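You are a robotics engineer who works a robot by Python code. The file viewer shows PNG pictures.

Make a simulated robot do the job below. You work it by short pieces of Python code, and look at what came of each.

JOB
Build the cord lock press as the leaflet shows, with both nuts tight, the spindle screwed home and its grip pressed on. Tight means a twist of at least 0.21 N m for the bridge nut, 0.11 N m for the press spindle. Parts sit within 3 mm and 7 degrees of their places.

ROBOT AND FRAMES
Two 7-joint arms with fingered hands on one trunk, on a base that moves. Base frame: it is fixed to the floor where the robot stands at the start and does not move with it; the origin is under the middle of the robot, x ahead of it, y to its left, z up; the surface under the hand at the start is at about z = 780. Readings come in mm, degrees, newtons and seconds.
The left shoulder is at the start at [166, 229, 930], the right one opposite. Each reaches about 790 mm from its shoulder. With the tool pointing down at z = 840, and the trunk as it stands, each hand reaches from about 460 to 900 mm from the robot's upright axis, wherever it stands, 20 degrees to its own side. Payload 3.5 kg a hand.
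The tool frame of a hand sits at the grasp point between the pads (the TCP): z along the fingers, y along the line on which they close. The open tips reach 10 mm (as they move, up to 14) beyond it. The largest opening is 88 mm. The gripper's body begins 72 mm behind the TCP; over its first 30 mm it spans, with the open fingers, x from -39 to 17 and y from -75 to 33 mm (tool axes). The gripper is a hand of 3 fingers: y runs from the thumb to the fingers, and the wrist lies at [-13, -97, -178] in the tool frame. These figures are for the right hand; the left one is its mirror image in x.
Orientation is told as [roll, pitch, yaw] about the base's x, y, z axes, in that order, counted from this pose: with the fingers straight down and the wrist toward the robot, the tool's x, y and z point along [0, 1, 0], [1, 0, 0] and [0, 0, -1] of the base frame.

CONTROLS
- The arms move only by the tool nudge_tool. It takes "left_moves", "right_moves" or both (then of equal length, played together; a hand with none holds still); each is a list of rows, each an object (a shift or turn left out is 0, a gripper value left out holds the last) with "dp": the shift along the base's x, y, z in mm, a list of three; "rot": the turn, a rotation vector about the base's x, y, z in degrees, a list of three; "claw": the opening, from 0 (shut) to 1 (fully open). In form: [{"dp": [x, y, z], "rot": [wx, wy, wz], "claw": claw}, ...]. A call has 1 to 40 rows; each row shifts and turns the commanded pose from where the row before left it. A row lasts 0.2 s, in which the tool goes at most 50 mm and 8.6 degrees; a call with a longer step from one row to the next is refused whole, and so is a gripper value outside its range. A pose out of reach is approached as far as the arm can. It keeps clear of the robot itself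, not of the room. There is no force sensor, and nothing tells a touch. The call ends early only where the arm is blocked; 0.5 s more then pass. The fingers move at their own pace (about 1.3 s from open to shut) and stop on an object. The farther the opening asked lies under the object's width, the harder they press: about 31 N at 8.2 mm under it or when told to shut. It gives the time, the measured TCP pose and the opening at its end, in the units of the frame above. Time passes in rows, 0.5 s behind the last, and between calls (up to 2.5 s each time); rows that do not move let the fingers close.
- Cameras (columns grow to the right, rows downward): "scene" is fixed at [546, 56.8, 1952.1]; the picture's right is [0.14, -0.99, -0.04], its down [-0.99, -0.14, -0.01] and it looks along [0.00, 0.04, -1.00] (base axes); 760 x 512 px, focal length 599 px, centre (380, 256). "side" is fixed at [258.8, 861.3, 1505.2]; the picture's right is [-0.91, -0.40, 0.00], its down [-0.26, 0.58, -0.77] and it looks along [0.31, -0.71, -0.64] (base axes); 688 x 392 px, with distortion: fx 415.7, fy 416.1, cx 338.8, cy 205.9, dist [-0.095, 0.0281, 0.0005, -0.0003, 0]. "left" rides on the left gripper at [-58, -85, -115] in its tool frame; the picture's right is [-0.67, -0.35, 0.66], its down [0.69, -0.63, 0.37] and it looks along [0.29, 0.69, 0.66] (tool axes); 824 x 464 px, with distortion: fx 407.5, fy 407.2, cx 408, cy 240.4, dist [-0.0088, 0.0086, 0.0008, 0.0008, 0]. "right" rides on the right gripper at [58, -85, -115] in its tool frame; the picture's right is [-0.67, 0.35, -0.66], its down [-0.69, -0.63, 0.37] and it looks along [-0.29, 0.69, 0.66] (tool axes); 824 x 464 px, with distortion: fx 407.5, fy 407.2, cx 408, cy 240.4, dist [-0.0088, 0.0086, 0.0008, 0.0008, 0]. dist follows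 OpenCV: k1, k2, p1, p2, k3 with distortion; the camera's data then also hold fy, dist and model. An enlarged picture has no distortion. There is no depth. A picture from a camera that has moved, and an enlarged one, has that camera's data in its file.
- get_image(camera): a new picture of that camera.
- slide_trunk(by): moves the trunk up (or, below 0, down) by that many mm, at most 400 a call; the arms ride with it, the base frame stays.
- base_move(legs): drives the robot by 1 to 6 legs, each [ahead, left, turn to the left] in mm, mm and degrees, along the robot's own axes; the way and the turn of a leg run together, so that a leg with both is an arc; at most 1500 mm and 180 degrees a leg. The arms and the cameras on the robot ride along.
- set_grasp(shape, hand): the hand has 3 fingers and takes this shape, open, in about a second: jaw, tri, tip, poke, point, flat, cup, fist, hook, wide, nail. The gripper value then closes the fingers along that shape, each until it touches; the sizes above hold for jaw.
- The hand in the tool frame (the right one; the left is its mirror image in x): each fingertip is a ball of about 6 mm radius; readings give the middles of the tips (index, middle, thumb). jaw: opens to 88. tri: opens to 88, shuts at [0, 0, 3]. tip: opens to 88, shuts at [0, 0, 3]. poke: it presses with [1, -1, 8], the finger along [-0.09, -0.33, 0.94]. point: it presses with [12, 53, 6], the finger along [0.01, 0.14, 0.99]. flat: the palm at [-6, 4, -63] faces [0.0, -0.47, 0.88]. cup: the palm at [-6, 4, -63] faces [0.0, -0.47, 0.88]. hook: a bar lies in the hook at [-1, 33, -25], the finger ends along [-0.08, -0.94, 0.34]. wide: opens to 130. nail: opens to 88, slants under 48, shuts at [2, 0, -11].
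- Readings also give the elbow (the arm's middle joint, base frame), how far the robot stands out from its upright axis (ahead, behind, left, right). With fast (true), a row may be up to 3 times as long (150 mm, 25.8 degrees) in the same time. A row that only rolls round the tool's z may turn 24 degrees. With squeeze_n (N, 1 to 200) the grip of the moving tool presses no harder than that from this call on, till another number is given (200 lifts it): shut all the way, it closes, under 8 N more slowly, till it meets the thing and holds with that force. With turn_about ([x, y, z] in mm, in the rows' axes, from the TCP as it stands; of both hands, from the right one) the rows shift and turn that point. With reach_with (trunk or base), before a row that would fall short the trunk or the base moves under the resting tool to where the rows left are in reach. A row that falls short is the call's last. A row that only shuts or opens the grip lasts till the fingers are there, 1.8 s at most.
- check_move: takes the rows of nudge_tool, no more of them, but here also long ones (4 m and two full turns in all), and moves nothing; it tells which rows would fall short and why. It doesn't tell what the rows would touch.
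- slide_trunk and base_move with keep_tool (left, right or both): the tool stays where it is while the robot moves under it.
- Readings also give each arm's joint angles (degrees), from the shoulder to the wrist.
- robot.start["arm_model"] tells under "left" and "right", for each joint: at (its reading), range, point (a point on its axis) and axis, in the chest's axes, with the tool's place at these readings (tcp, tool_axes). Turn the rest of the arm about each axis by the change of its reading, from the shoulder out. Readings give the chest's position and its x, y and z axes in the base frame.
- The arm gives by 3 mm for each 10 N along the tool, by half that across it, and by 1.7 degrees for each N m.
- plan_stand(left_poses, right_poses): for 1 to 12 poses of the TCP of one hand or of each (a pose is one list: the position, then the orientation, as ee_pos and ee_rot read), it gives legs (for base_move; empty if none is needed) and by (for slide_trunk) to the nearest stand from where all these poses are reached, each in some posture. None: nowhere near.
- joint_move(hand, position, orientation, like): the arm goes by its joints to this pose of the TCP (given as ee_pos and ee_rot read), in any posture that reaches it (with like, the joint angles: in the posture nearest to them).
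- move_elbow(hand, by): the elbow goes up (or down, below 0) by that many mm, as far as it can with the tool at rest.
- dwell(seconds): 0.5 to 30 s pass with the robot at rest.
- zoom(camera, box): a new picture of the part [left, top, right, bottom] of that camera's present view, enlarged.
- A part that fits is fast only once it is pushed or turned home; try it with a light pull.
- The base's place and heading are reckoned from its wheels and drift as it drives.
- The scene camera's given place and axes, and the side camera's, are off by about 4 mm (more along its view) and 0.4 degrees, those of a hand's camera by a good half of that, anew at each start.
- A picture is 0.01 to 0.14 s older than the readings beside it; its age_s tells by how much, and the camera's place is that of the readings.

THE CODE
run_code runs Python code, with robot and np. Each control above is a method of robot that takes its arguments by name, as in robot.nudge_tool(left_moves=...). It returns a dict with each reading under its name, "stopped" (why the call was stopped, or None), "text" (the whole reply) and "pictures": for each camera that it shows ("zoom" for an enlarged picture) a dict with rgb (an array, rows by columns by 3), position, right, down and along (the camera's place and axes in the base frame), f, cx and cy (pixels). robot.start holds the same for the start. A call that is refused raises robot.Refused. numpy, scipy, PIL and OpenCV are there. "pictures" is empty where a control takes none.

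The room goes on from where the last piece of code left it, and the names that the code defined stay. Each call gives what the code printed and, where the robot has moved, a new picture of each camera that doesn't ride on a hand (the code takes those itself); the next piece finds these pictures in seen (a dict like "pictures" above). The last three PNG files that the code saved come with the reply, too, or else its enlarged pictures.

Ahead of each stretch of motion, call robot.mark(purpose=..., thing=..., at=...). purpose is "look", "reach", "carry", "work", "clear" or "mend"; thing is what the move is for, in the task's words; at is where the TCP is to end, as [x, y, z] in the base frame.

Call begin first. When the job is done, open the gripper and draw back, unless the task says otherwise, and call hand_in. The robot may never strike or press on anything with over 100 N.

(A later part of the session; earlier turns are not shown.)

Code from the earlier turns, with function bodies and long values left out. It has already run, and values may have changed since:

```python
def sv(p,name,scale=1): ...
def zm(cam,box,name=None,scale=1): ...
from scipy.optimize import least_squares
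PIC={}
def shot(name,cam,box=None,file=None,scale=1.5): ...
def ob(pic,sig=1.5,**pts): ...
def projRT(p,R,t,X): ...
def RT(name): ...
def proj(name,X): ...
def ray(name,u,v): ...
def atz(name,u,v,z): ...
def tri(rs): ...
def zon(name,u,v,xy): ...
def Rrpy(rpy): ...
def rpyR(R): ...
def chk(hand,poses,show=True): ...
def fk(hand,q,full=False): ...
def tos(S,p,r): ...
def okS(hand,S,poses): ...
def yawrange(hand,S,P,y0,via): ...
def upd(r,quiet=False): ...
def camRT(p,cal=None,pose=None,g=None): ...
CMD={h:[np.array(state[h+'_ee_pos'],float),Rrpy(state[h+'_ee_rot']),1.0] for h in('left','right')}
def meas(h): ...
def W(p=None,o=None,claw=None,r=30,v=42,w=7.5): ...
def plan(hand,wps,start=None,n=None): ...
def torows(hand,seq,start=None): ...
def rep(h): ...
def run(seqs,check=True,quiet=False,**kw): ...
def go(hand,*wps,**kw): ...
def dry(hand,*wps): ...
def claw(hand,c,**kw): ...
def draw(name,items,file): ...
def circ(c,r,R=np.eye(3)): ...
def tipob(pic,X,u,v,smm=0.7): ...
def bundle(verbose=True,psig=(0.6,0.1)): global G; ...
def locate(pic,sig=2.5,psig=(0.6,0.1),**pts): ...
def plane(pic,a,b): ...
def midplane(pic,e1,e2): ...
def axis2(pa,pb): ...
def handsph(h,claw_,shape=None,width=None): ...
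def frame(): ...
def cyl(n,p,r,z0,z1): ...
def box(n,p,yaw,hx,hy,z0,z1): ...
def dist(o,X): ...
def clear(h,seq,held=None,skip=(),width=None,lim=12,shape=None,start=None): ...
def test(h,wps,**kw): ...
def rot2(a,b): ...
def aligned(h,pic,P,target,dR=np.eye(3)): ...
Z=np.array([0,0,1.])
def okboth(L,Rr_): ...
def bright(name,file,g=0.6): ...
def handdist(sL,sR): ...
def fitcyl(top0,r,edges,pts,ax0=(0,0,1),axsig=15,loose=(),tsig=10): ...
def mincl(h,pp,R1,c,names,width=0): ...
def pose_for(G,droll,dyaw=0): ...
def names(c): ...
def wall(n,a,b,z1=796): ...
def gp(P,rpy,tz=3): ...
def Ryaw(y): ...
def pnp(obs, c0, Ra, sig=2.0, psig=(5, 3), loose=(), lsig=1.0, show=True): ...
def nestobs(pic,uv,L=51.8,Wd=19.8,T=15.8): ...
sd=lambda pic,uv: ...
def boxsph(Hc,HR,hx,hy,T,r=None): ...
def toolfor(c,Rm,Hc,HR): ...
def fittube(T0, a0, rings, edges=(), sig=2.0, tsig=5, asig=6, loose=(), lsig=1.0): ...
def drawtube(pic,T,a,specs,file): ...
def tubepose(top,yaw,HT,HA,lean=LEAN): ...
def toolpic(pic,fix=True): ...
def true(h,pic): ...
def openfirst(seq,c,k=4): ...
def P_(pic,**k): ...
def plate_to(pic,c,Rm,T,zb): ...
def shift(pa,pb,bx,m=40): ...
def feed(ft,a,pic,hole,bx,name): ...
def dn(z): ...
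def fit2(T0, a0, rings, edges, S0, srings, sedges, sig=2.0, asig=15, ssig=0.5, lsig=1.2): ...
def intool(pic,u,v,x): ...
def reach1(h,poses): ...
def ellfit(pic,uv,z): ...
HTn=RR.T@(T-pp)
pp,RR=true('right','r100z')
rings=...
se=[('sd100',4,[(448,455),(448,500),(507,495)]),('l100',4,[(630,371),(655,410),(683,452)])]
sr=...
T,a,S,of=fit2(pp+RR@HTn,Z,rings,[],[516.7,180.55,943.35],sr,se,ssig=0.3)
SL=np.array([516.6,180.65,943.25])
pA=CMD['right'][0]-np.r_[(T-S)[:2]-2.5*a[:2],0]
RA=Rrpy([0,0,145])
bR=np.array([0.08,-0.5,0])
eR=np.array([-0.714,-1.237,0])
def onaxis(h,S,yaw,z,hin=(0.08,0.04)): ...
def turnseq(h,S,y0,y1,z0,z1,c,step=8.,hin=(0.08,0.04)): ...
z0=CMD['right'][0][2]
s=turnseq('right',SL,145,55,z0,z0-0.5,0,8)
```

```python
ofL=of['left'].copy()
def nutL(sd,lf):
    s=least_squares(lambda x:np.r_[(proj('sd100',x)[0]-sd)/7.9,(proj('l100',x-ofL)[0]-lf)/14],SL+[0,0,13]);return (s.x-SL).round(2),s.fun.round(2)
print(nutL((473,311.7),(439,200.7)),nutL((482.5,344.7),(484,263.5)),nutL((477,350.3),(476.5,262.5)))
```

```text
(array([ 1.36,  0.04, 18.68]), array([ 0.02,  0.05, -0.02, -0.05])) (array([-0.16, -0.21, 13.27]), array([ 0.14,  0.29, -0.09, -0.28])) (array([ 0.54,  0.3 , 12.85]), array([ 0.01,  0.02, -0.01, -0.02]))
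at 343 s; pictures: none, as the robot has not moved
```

```python
go('right',W(CMD['right'][0]+[0,0,3],v=1.5))
shot('sd103','side',[338,168,378,203],'c.png');shot('l103','left',[490,30,620,135],'a.png')
```

```text
right t 343.6 pos [516.8 182.7 956.1] rot [-0.3, -0.2, 55.0] err [0.1 0.2 0.3] [-0.  -0.4 -0. ] w 22.5 tips [[7.9, 16.5, 3.3], [-8.2, 17.0, 3.2], [0.4, -18.6, 2.1]]
at 344 s; pictures: scene, side, c.png, a.png
```

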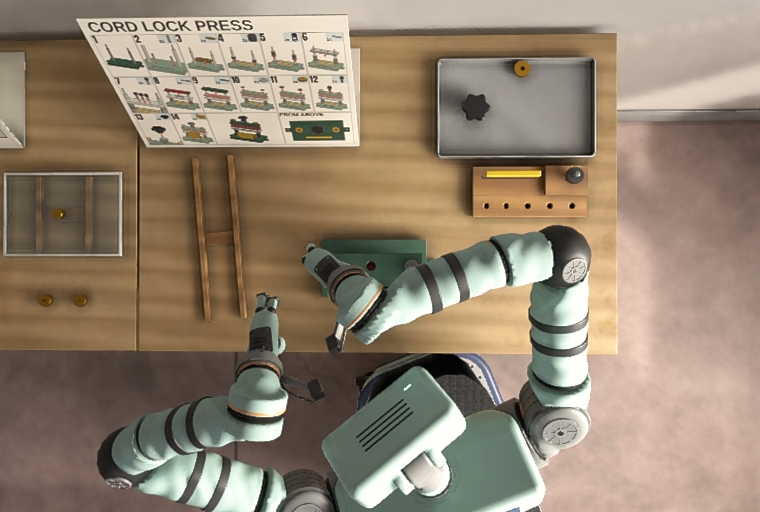

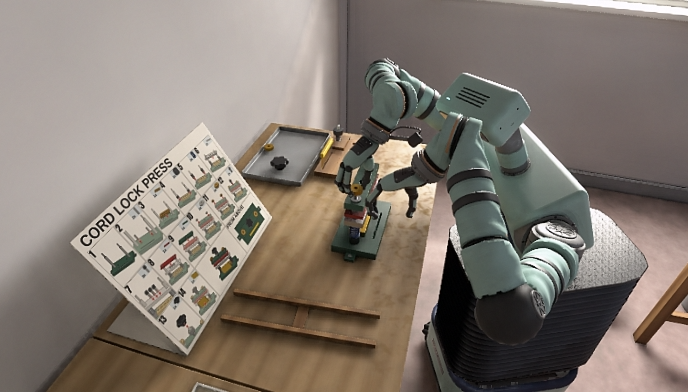

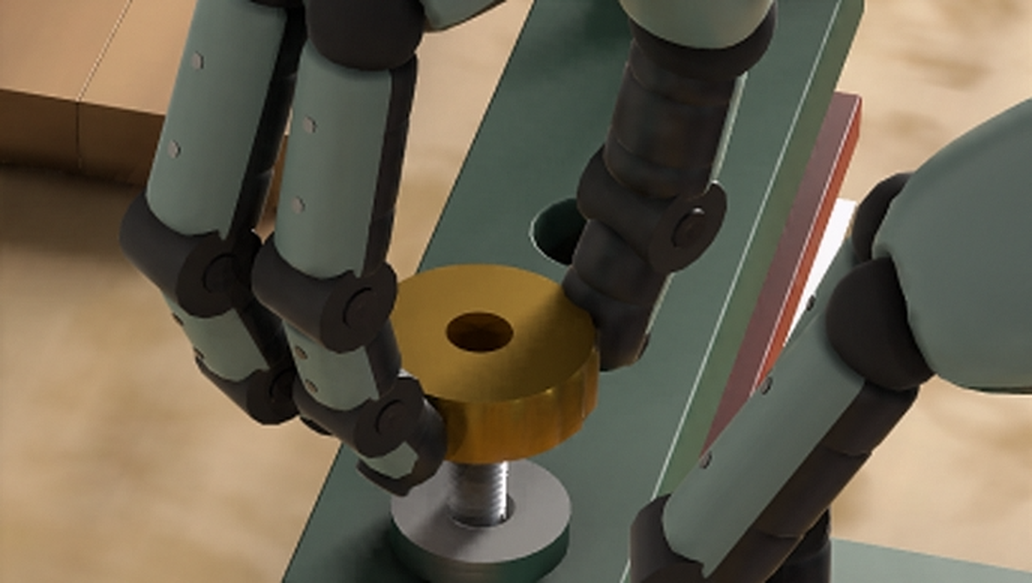

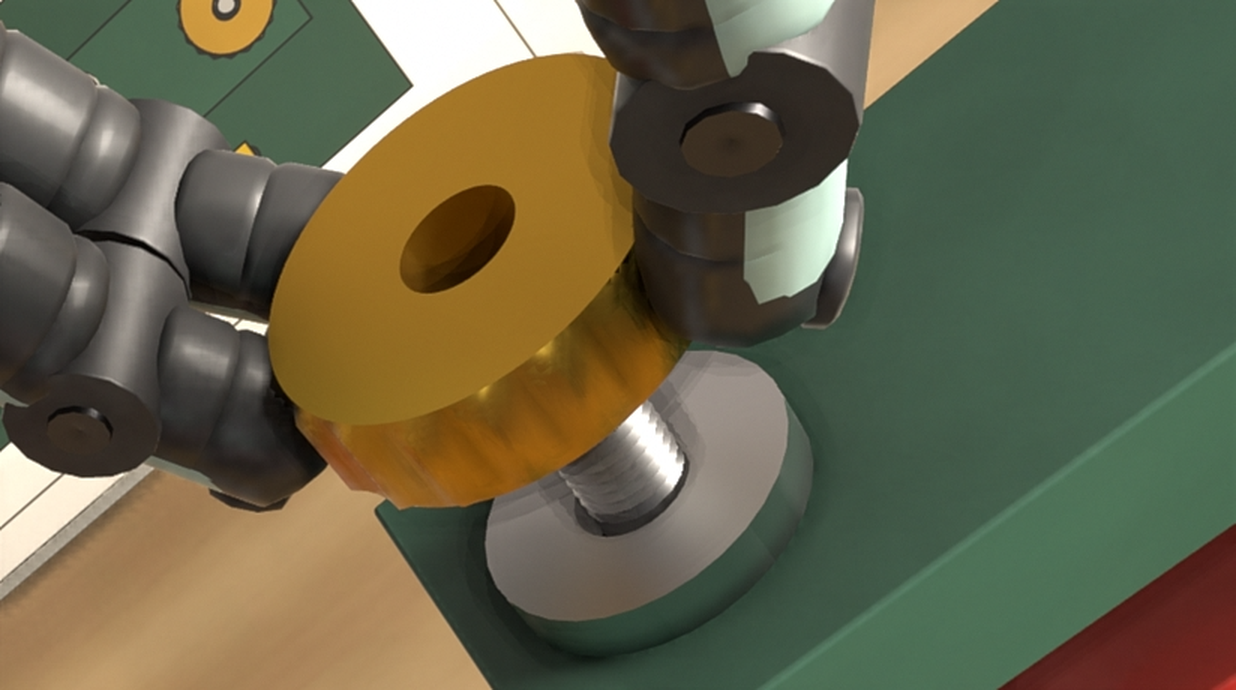

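```python
print(nutL((479,332),(457.5,238.7)))
p0=CMD['right'][0]+[-0.25,-0.1,0]
go('right',W(p0+[0,0,-6.5],v=1.8))
shot('sd104','side',[338,168,378,203],'c.png');shot('l104','left',[490,30,620,135],'a.png')
```

```text
(array([ 0.29,  0.36, 15.87]), array([ 0.04,  0.08, -0.02, -0.08]))
right t 345.1 pos [517.  180.3 950.5] rot [-0.3, -0.2, 55.0] err [ 0.6 -2.1  1.2] [-0.  -0.4 -0. ] w 22.5 tips [[7.9, 16.5, 3.3], [-8.2, 17.0, 3.2], [0.4, -18.6, 2.1]]
at 345 s; pictures: scene, side, c.png, a.png
```

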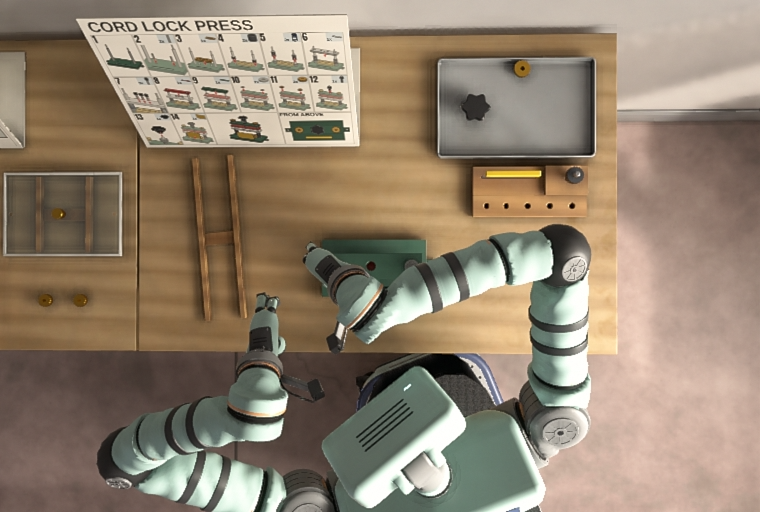

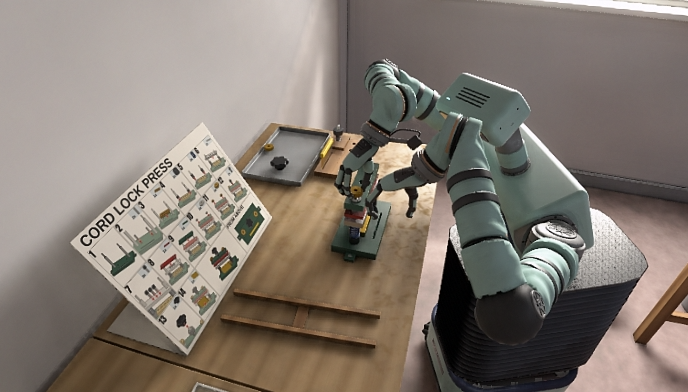

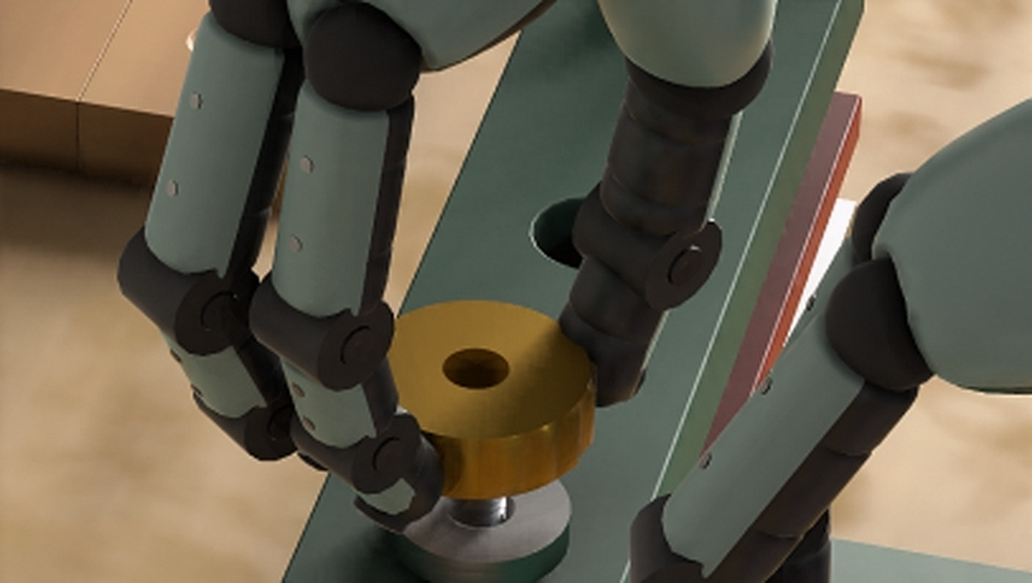

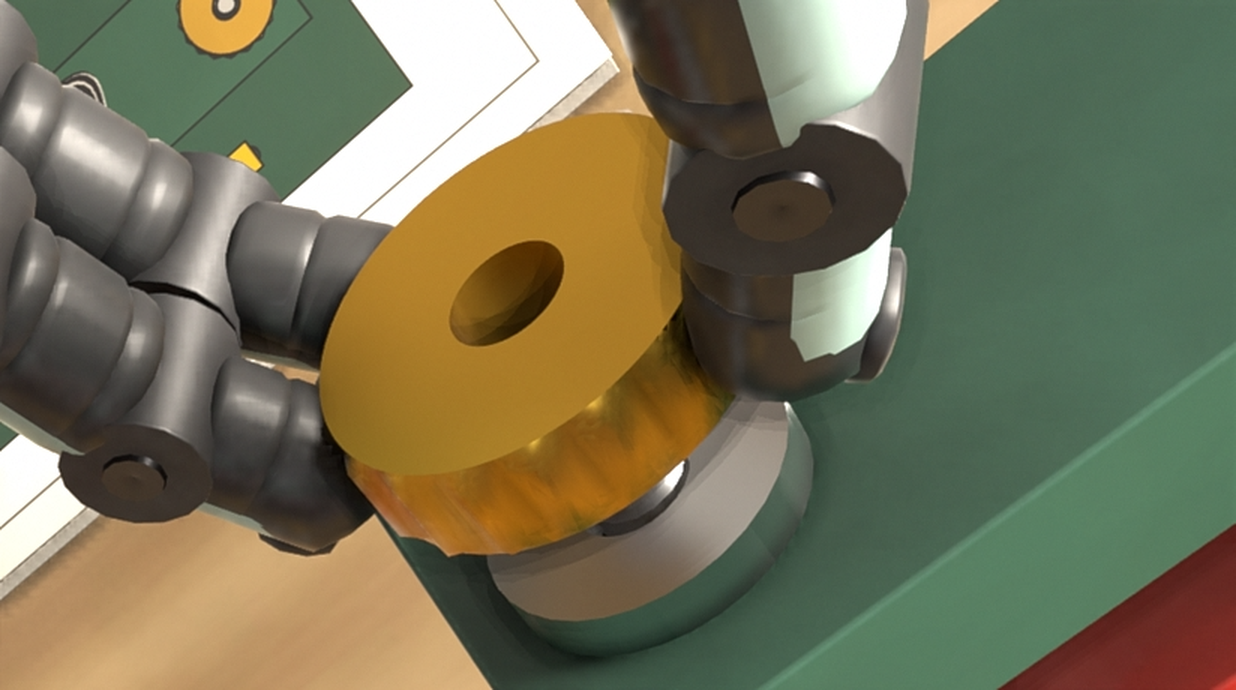

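```python
print(nutL((475.5,368.5),(507,293.5)))
p0=CMD['right'][0]
go('right',W(p0+[0,0,-5],v=1.8))
shot('sd105','side',[338,168,378,203],'c.png');shot('l105','left',[490,30,620,135],'a.png')
```

```text
(array([ 0.71, -0.21,  9.1 ]), array([ 0.14,  0.29, -0.09, -0.29]))
right t 346.4 pos [516.3 181.6 947.3] rot [-0.3, -0.3, 55.0] err [-0.1 -0.8  3. ] [ 0.1 -0.4 -0. ] w 23.1 tips [[7.9, 16.5, 3.3], [-8.2, 17.0, 3.2], [0.4, -18.6, 2.1]]
at 346 s; pictures: scene, side, c.png, a.png
```

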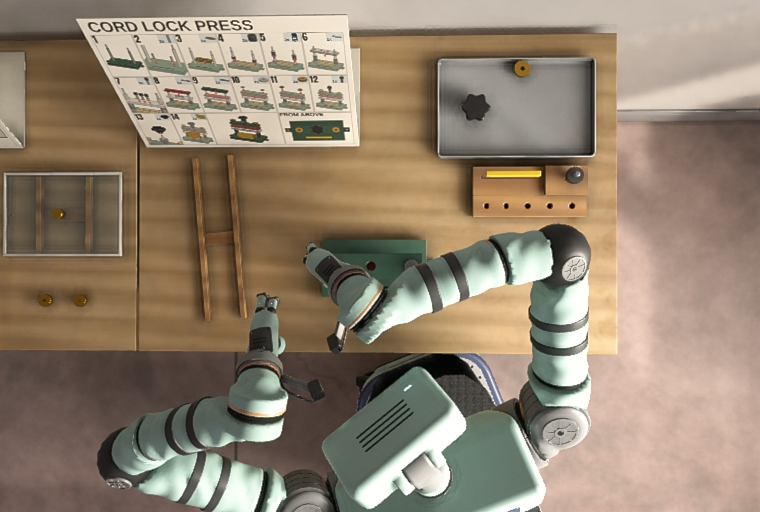

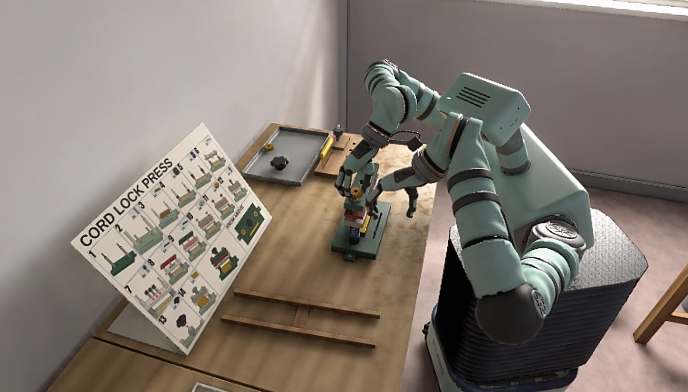

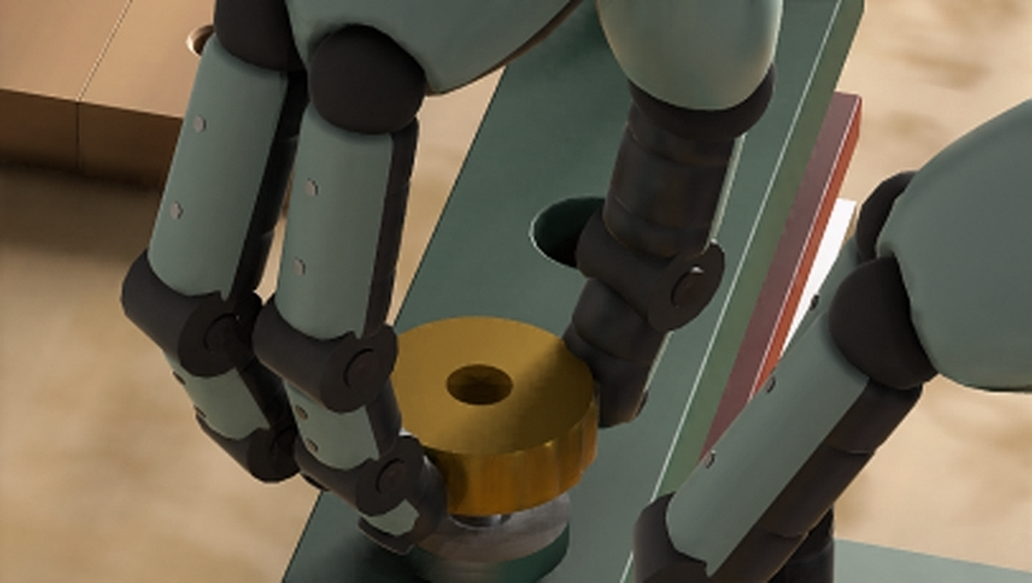

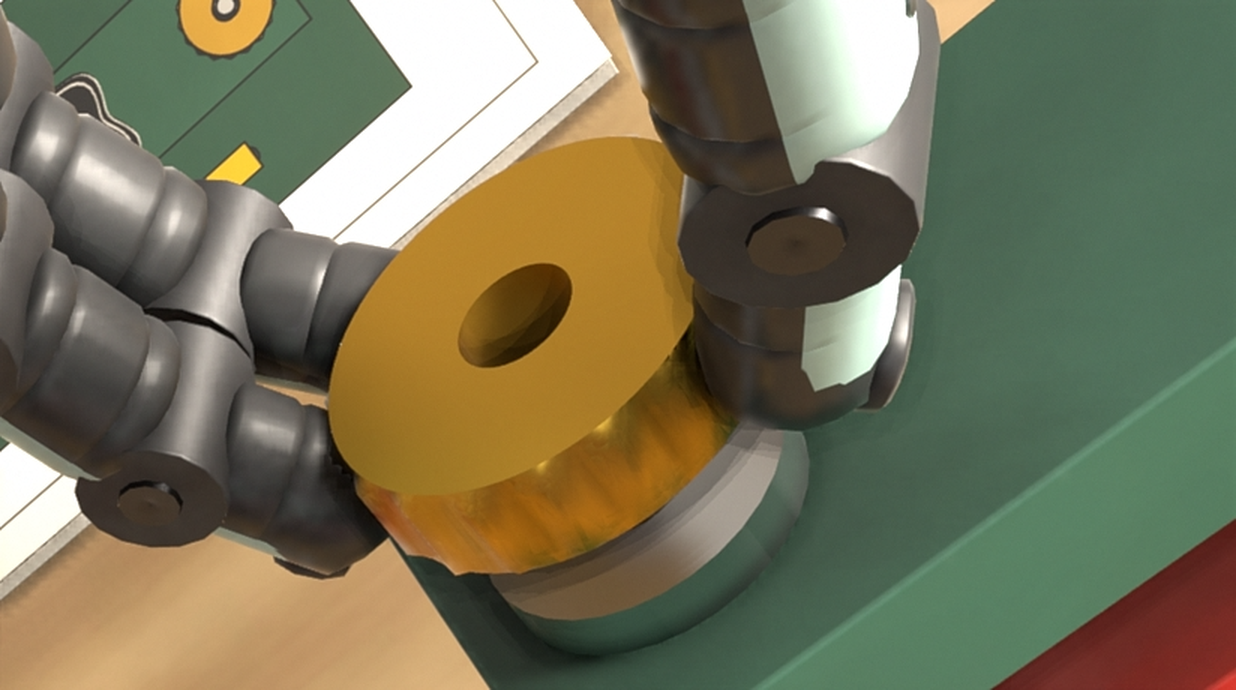

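```python
print(nutL((479,384),(515+2,315.3-0.7)))
sl=plan('left',[W([345,345,985],[0,0,-28],v=25)])
z0=CMD['right'][0][2];print(z0)
s=[CMD['right']]*3+turnseq('right',SL,55,-20,z0+0.5,z0+0.5,0,10)
n=max(len(s),len(sl));s+=[s[-1]]*(n-len(s));sl+=[sl[-1]]*(n-len(sl))
handdist(sl,s);print(n,robot.check_move(left_moves=torows('left',sl),right_moves=torows('right',s))['text'])
print(reach1('right',[onaxis('right',SL,y,945) for y in (30,0,-20,-25,0,60,120,150,155)]))
```

```text
(array([0.15, 0.06, 7.15]), array([ 0.05,  0.1 , -0.03, -0.1 ]))
944.3045402073283
hands (69, 9, 'index', 'camera')
12 every row is in reach
left fingertips at the last pose, as now bent (base frame): [[371.0, 326.0, 982.0], [379.0, 338.0, 981.0], [315.0, 361.0, 982.0]]
right fingertips at the last pose, as now bent (base frame): [[536.0, 183.0, 943.0], [531.0, 168.0, 943.0], [500.0, 188.0, 944.0]]
ok
at 346 s; pictures: scene, side
```

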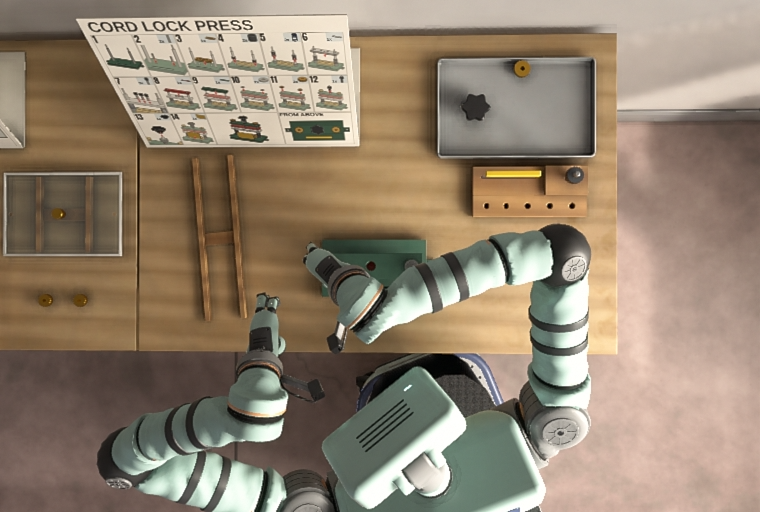

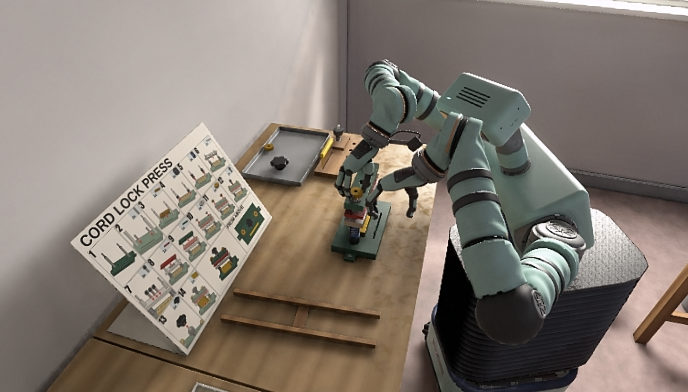

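```python
robot.mark(purpose='work',thing='bridge nut',at=[516.6,180.7,943])
run({'left':sl,'right':s})
shot('sd106','side',[338,168,378,203],'c.png');shot('r106z','right',[280,230,480,390],'b.png');shot('l106','left',None,'a.png')
```

```text
left t 350.1 pos [345.3 343.9 984.1] rot [0.0, -0.3, -27.9] err [ 0.3 -1.1 -0.9] [-0.1 -0.3  0.1] w 53.3 tips [[-5.8, 31.8, 2.9], [9.9, 33.6, 3.3], [-0.2, -33.7, 3.2]]
right t 350.1 pos [518.3 181.  947.8] rot [0.1, -0.2, -20.1] err [ 0.4 -0.3  3. ] [ 0.  -0.2 -0.1] w 21.7 tips [[7.4, 15.8, 3.6], [-8.7, 16.3, 3.5], [-0.4, -20.2, 3.0]]
at 350 s; pictures: scene, side, c.png, b.png, a.png
```

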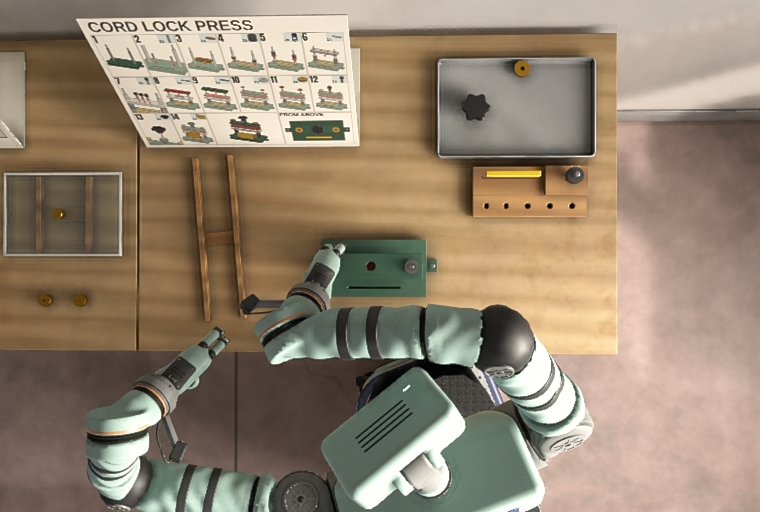

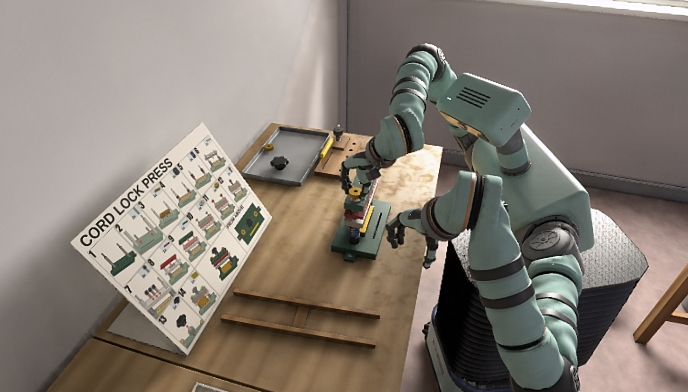

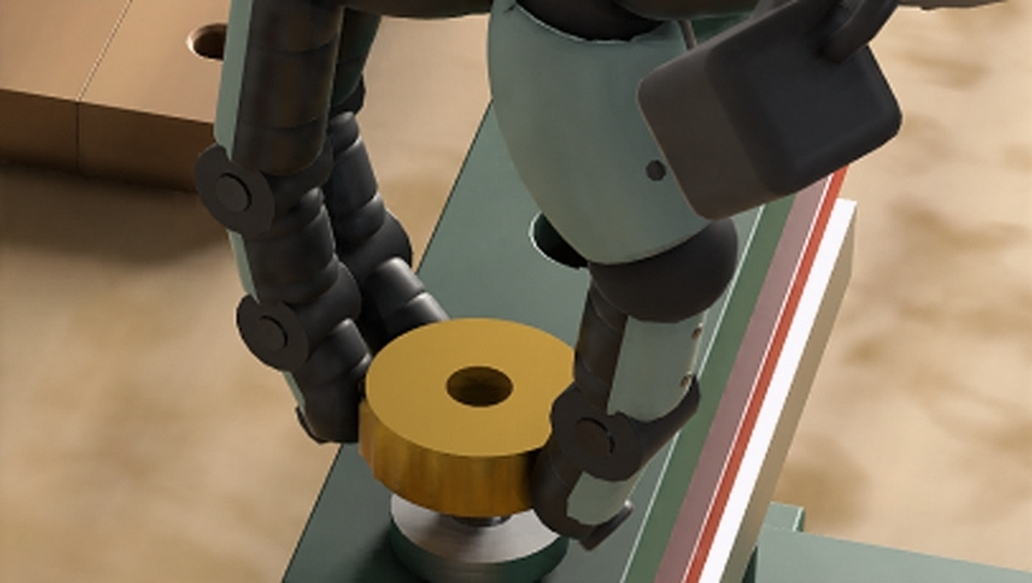

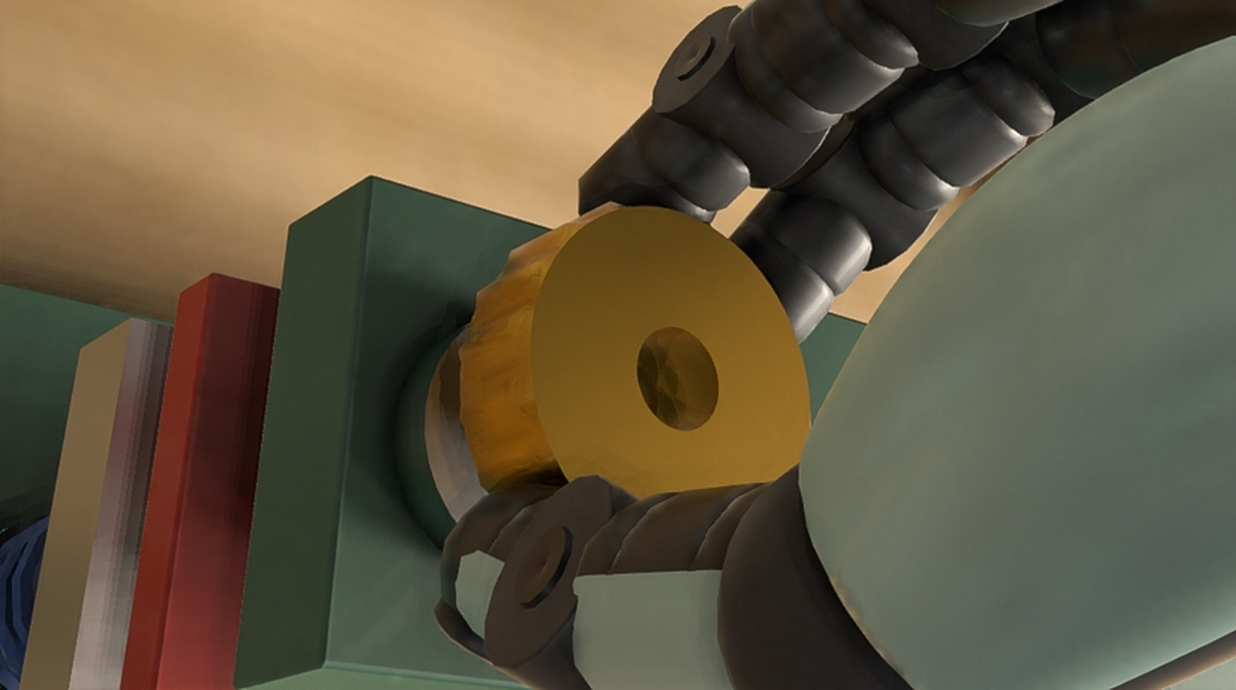

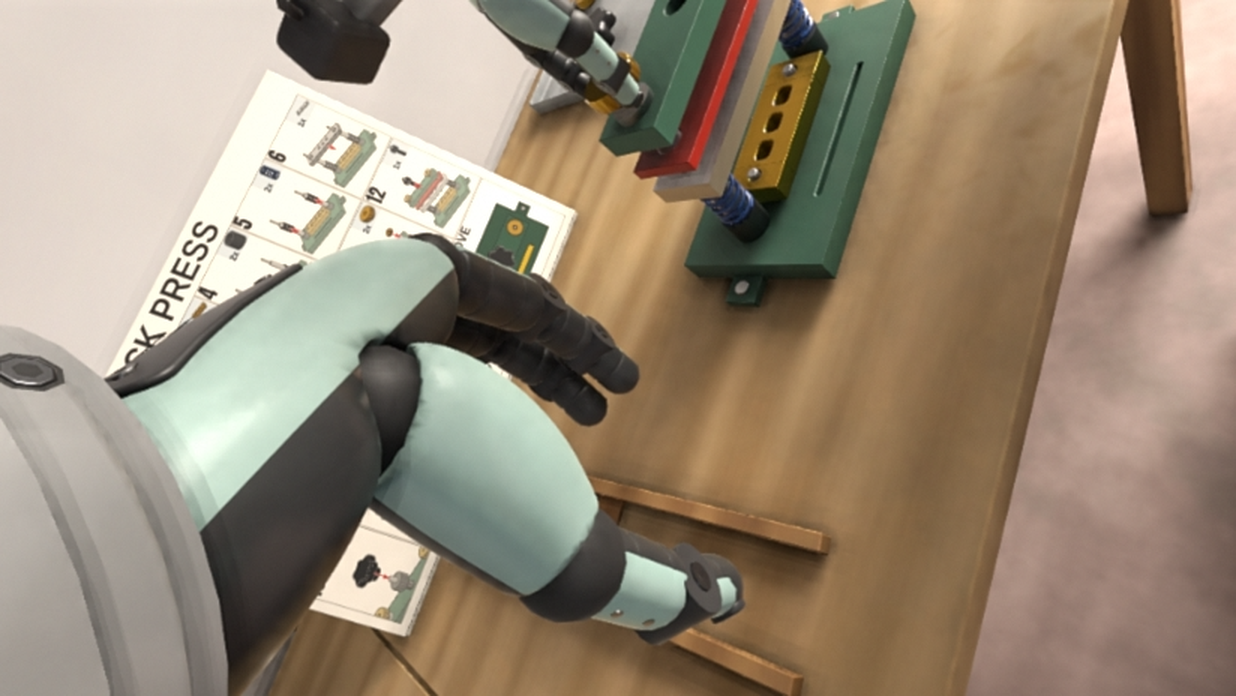

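```python
def stroke(h,S,yhi,ylo,zg,dz,co=0.45,sq=12,st=17,first_open=True):
    p,R,c=CMD[h];y=np.degrees(np.arctan2(R[1,1],R[0,1]))
    if y<ylo-60:y+=360
    seq=[(p,R,co)] if c<co-1e-6 else []
    seq+=turnseq(h,S,y,yhi,p[2],zg,co,21)
    seq+=[(seq[-1][0],seq[-1][1],0.)]
    seq+=turnseq(h,S,yhi,ylo,zg,zg-dz,0.,st)
    return run({h:seq},squeeze_n=sq)
def holec(name,cam,box,guess,thr=None,win=(48,32)):
    shot(name,cam,box);im=np.asarray(PIC[name]['rgb']).astype(float)[...,0];s=PIC[name]['scale']
    u,v=np.array(guess)/s;w=np.array(win)/s;x0,y0=int(u-w[0]),int(v-w[1]);sub=im[y0:int(v+w[1]),x0:int(u+w[0])]
    import cv2
    big=cv2.resize(sub,None,fx=4,fy=4,interpolation=cv2.INTER_CUBIC);bg=np.median(np.r_[big[0],big[-1],big[:,0],big[:,-1]])
    m=(big<bg*0.72).astype('uint8');cs,_=cv2.findContours(m,cv2.RETR_EXTERNAL,cv2.CHAIN_APPROX_NONE);c=max(cs,key=cv2.contourArea);(cx,cy),ax,an=cv2.fitEllipse(cv2.convexHull(c))
    return np.array([(cx+.5)/4+x0,(cy+.5)/4+y0])*s,np.round(np.array(ax)/4*s,1)
h0=holec('sd107','side',[338,168,378,203],(479,386));print(h0)
stroke('right',SL,150,-20,947.2,0.7)
h1=holec('sd108','side',[338,168,378,203],(479,390));print(h1,(h1[0]-h0[0])/6.0)
sv(PIC['sd108'],'c.png',1.5);shot('r108z','right',[280,230,480,390],'b.png')
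```

```text
(array([479.37026024, 387.08503532]), array([41.5, 66.8]))
right t 357.0 pos [517.9 180.5 948.3] rot [0.1, 0.0, -20.0] err [ 0.  -0.8  1.8] [ 0.1 -0.  -0. ] w 23.0 tips [[6.8, 16.5, 3.3], [-8.3, 17.2, 3.9], [-0.6, -19.1, 1.6]]
(array([479.25857162, 390.46517658]), array([41.2, 67. ])) [-0.01861477  0.56335688]
at 357 s; pictures: scene, side, c.png, b.png
```

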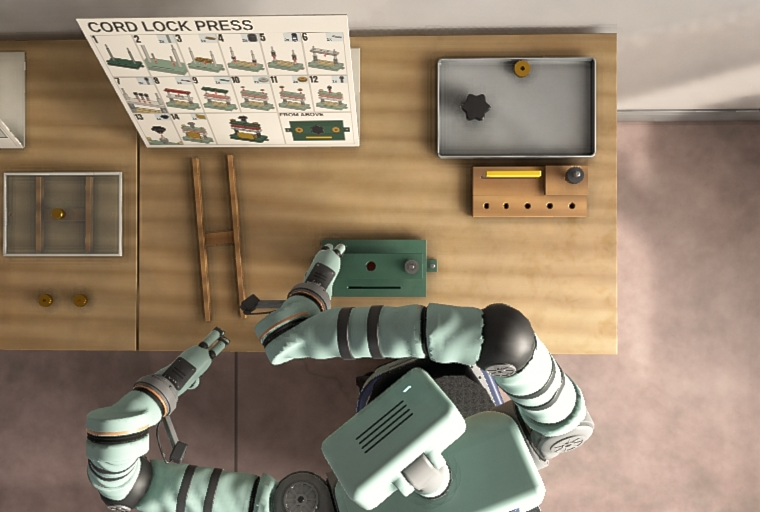

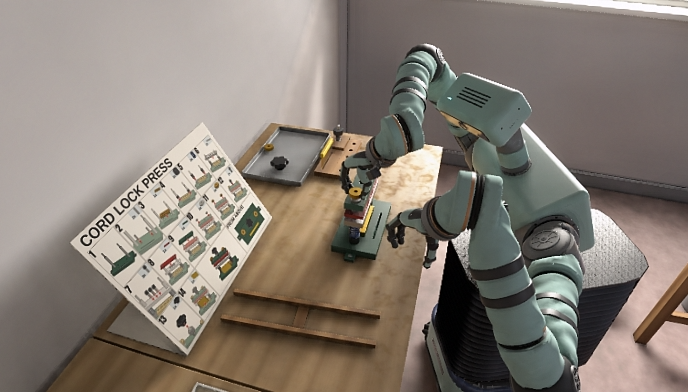

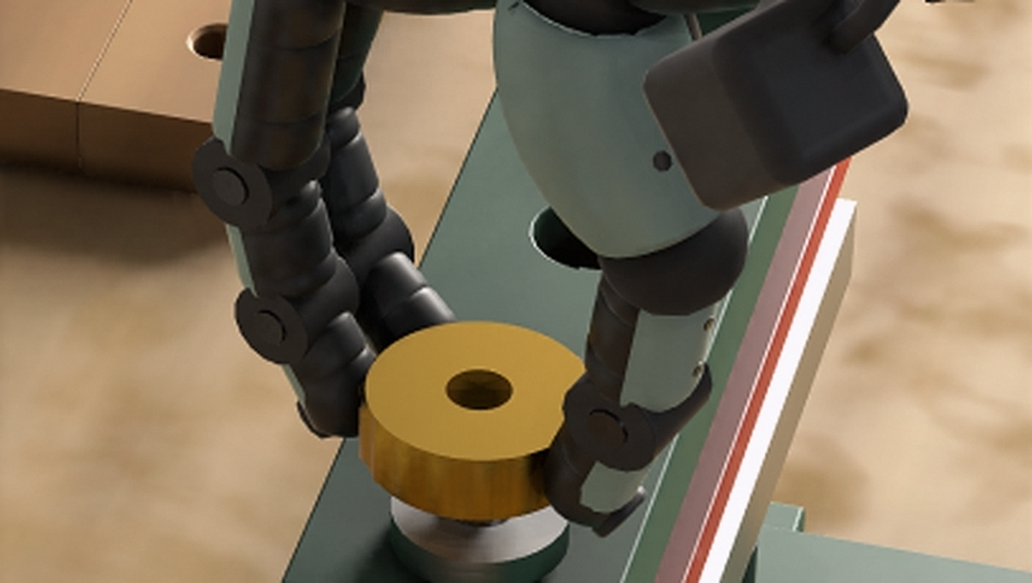

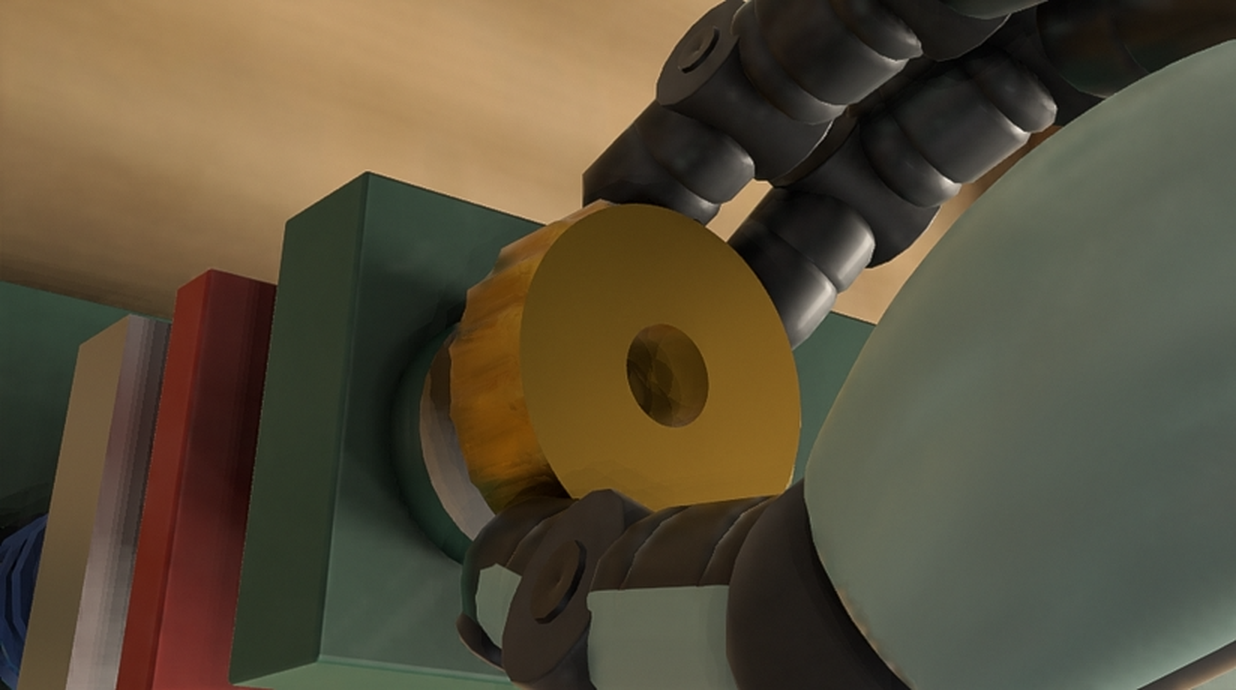

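```python
v0=h1[0][1];top=6.3;hl=h1
for i in range(6):
    stroke('right',SL,150,-20,940.1+top,0.6)
    h=holec('sd109','side',[338,168,378,203],hl[0]+[0,3.5]);d=(h[0][1]-hl[0][1])/5.9;top-=d;hl=h;print(i,h,round(d,2),round(top,2))
    if d<0.4 or d>0.8: break
sv(PIC['sd109'],'c.png',1.5);shot('r109z','right',[280,230,480,390],'b.png')
```

```text
right t 363.9 pos [518.3 181.  945.2] rot [-0.2, 0.1, -20.0] err [ 0.4 -0.3 -0.6] [-0.2  0.2  0. ] w 22.0 tips [[8.5, 15.0, 2.8], [-7.8, 16.4, 3.9], [0.2, -21.1, 2.3]]
0 (array([479.21344185, 393.76744652]), array([41.2, 66.8])) 0.56 5.74
right t 371.0 pos [518.  180.4 946.3] rot [-0.3, 0.1, -20.1] err [ 0.1 -0.9  1.1] [-0.2  0.2 -0.1] w 22.3 tips [[7.3, 16.7, 3.5], [-6.5, 17.2, 2.4], [-0.2, -20.1, 3.9]]
1 (array([478.9859333, 397.4550848]), array([41.3, 66.9])) 0.63 5.12
right t 378.4 pos [517.9 179.6 945.1] rot [0.2, 0.0, -20.2] err [ 0.  -1.7  0.5] [ 0.2 -0.1 -0.2] w 21.7 tips [[7.9, 17.1, 3.1], [-6.9, 16.9, 2.4], [0.2, -18.7, 2.7]]
2 (array([478.8695755, 400.9501133]), array([41.3, 66.9])) 0.59 4.52
right t 385.5 pos [517.9 181.2 943.5] rot [0.1, 0.3, -20.2] err [ 0.  -0.1 -0.5] [ 0.2  0.2 -0.2] w 23.2 tips [[7.1, 16.2, 3.3], [-7.5, 15.5, 3.5], [-1.5, -20.7, 2.3]]
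3 (array([478.77915001, 404.48529911]), array([41.2, 66.9])) 0.6 3.92
right t 392.7 pos [517.7 182.2 942.9] rot [-0.2, 0.0, -20.1] err [-0.2  0.9 -0.5] [-0.2  0.1 -0.1] w 24.2 tips [[7.1, 16.2, 3.3], [-6.4, 16.7, 3.3], [-0.5, -19.6, 1.9]]
4 (array([478.74412537, 407.99313354]), array([41.4, 66.8])) 0.59 3.33
right t 399.4 pos [518.7 181.1 941.8] rot [0.1, 0.2, -20.1] err [ 0.8 -0.2 -1. ] [ 0.2  0.2 -0.1] w 23.4 tips [[7.9, 15.1, 2.7], [-8.5, 14.8, 2.8], [-1.6, -19.7, 2.4]]
5 (array([478.52486801, 411.13236809]), array([41.1, 66.9])) 0.53 2.8
at 399 s; pictures: scene, side, c.png, b.png
```

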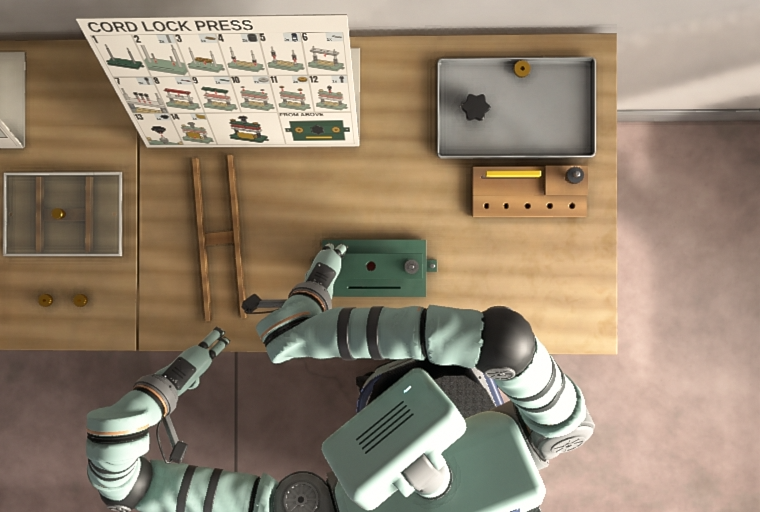

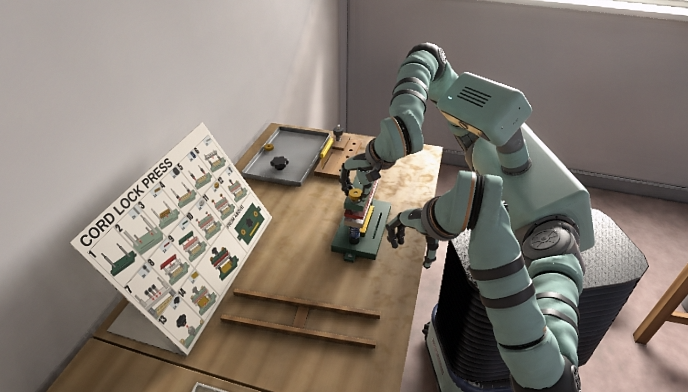

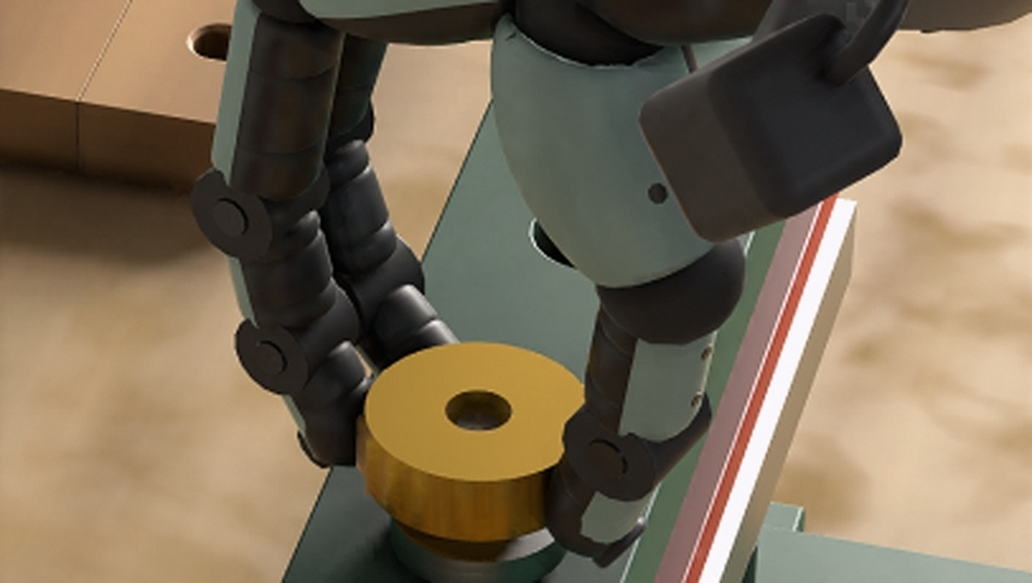

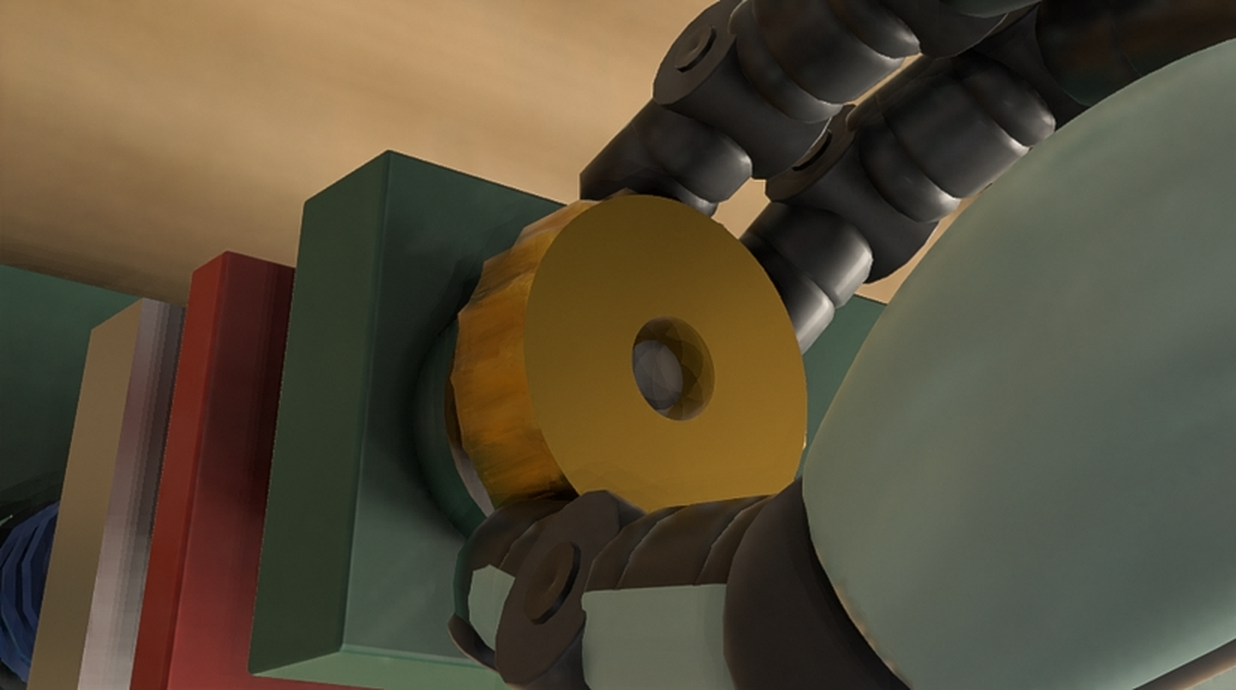

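```python
shot('l110','left',[380,20,460,100],'a.png')
stroke('right',SL,150,-20,940.1+top,0.6,st=14)
h=holec('sd110','side',[338,168,378,203],hl[0]+[0,3.5]);d=(h[0][1]-hl[0][1])/5.9;top-=d;hl=h;print(h,round(d,2),round(top,2))
sv(PIC['sd110'],'c.png',1.5);shot('r110z','right',[280,230,480,390],'b.png');shot('r110','right',None)
```

```text
right t 406.9 pos [518.7 180.9 942.7] rot [-0.4, 0.0, -20.3] err [ 0.8 -0.4  0.4] [-0.4  0.1 -0.3] w 23.9 tips [[7.3, 14.7, 2.7], [-7.4, 15.5, 3.2], [-0.3, -21.0, 1.9]]
(array([478.55098629, 414.09801006]), array([39.9, 67.2])) 0.5 2.29
at 407 s; pictures: scene, side, a.png, c.png, b.png
```

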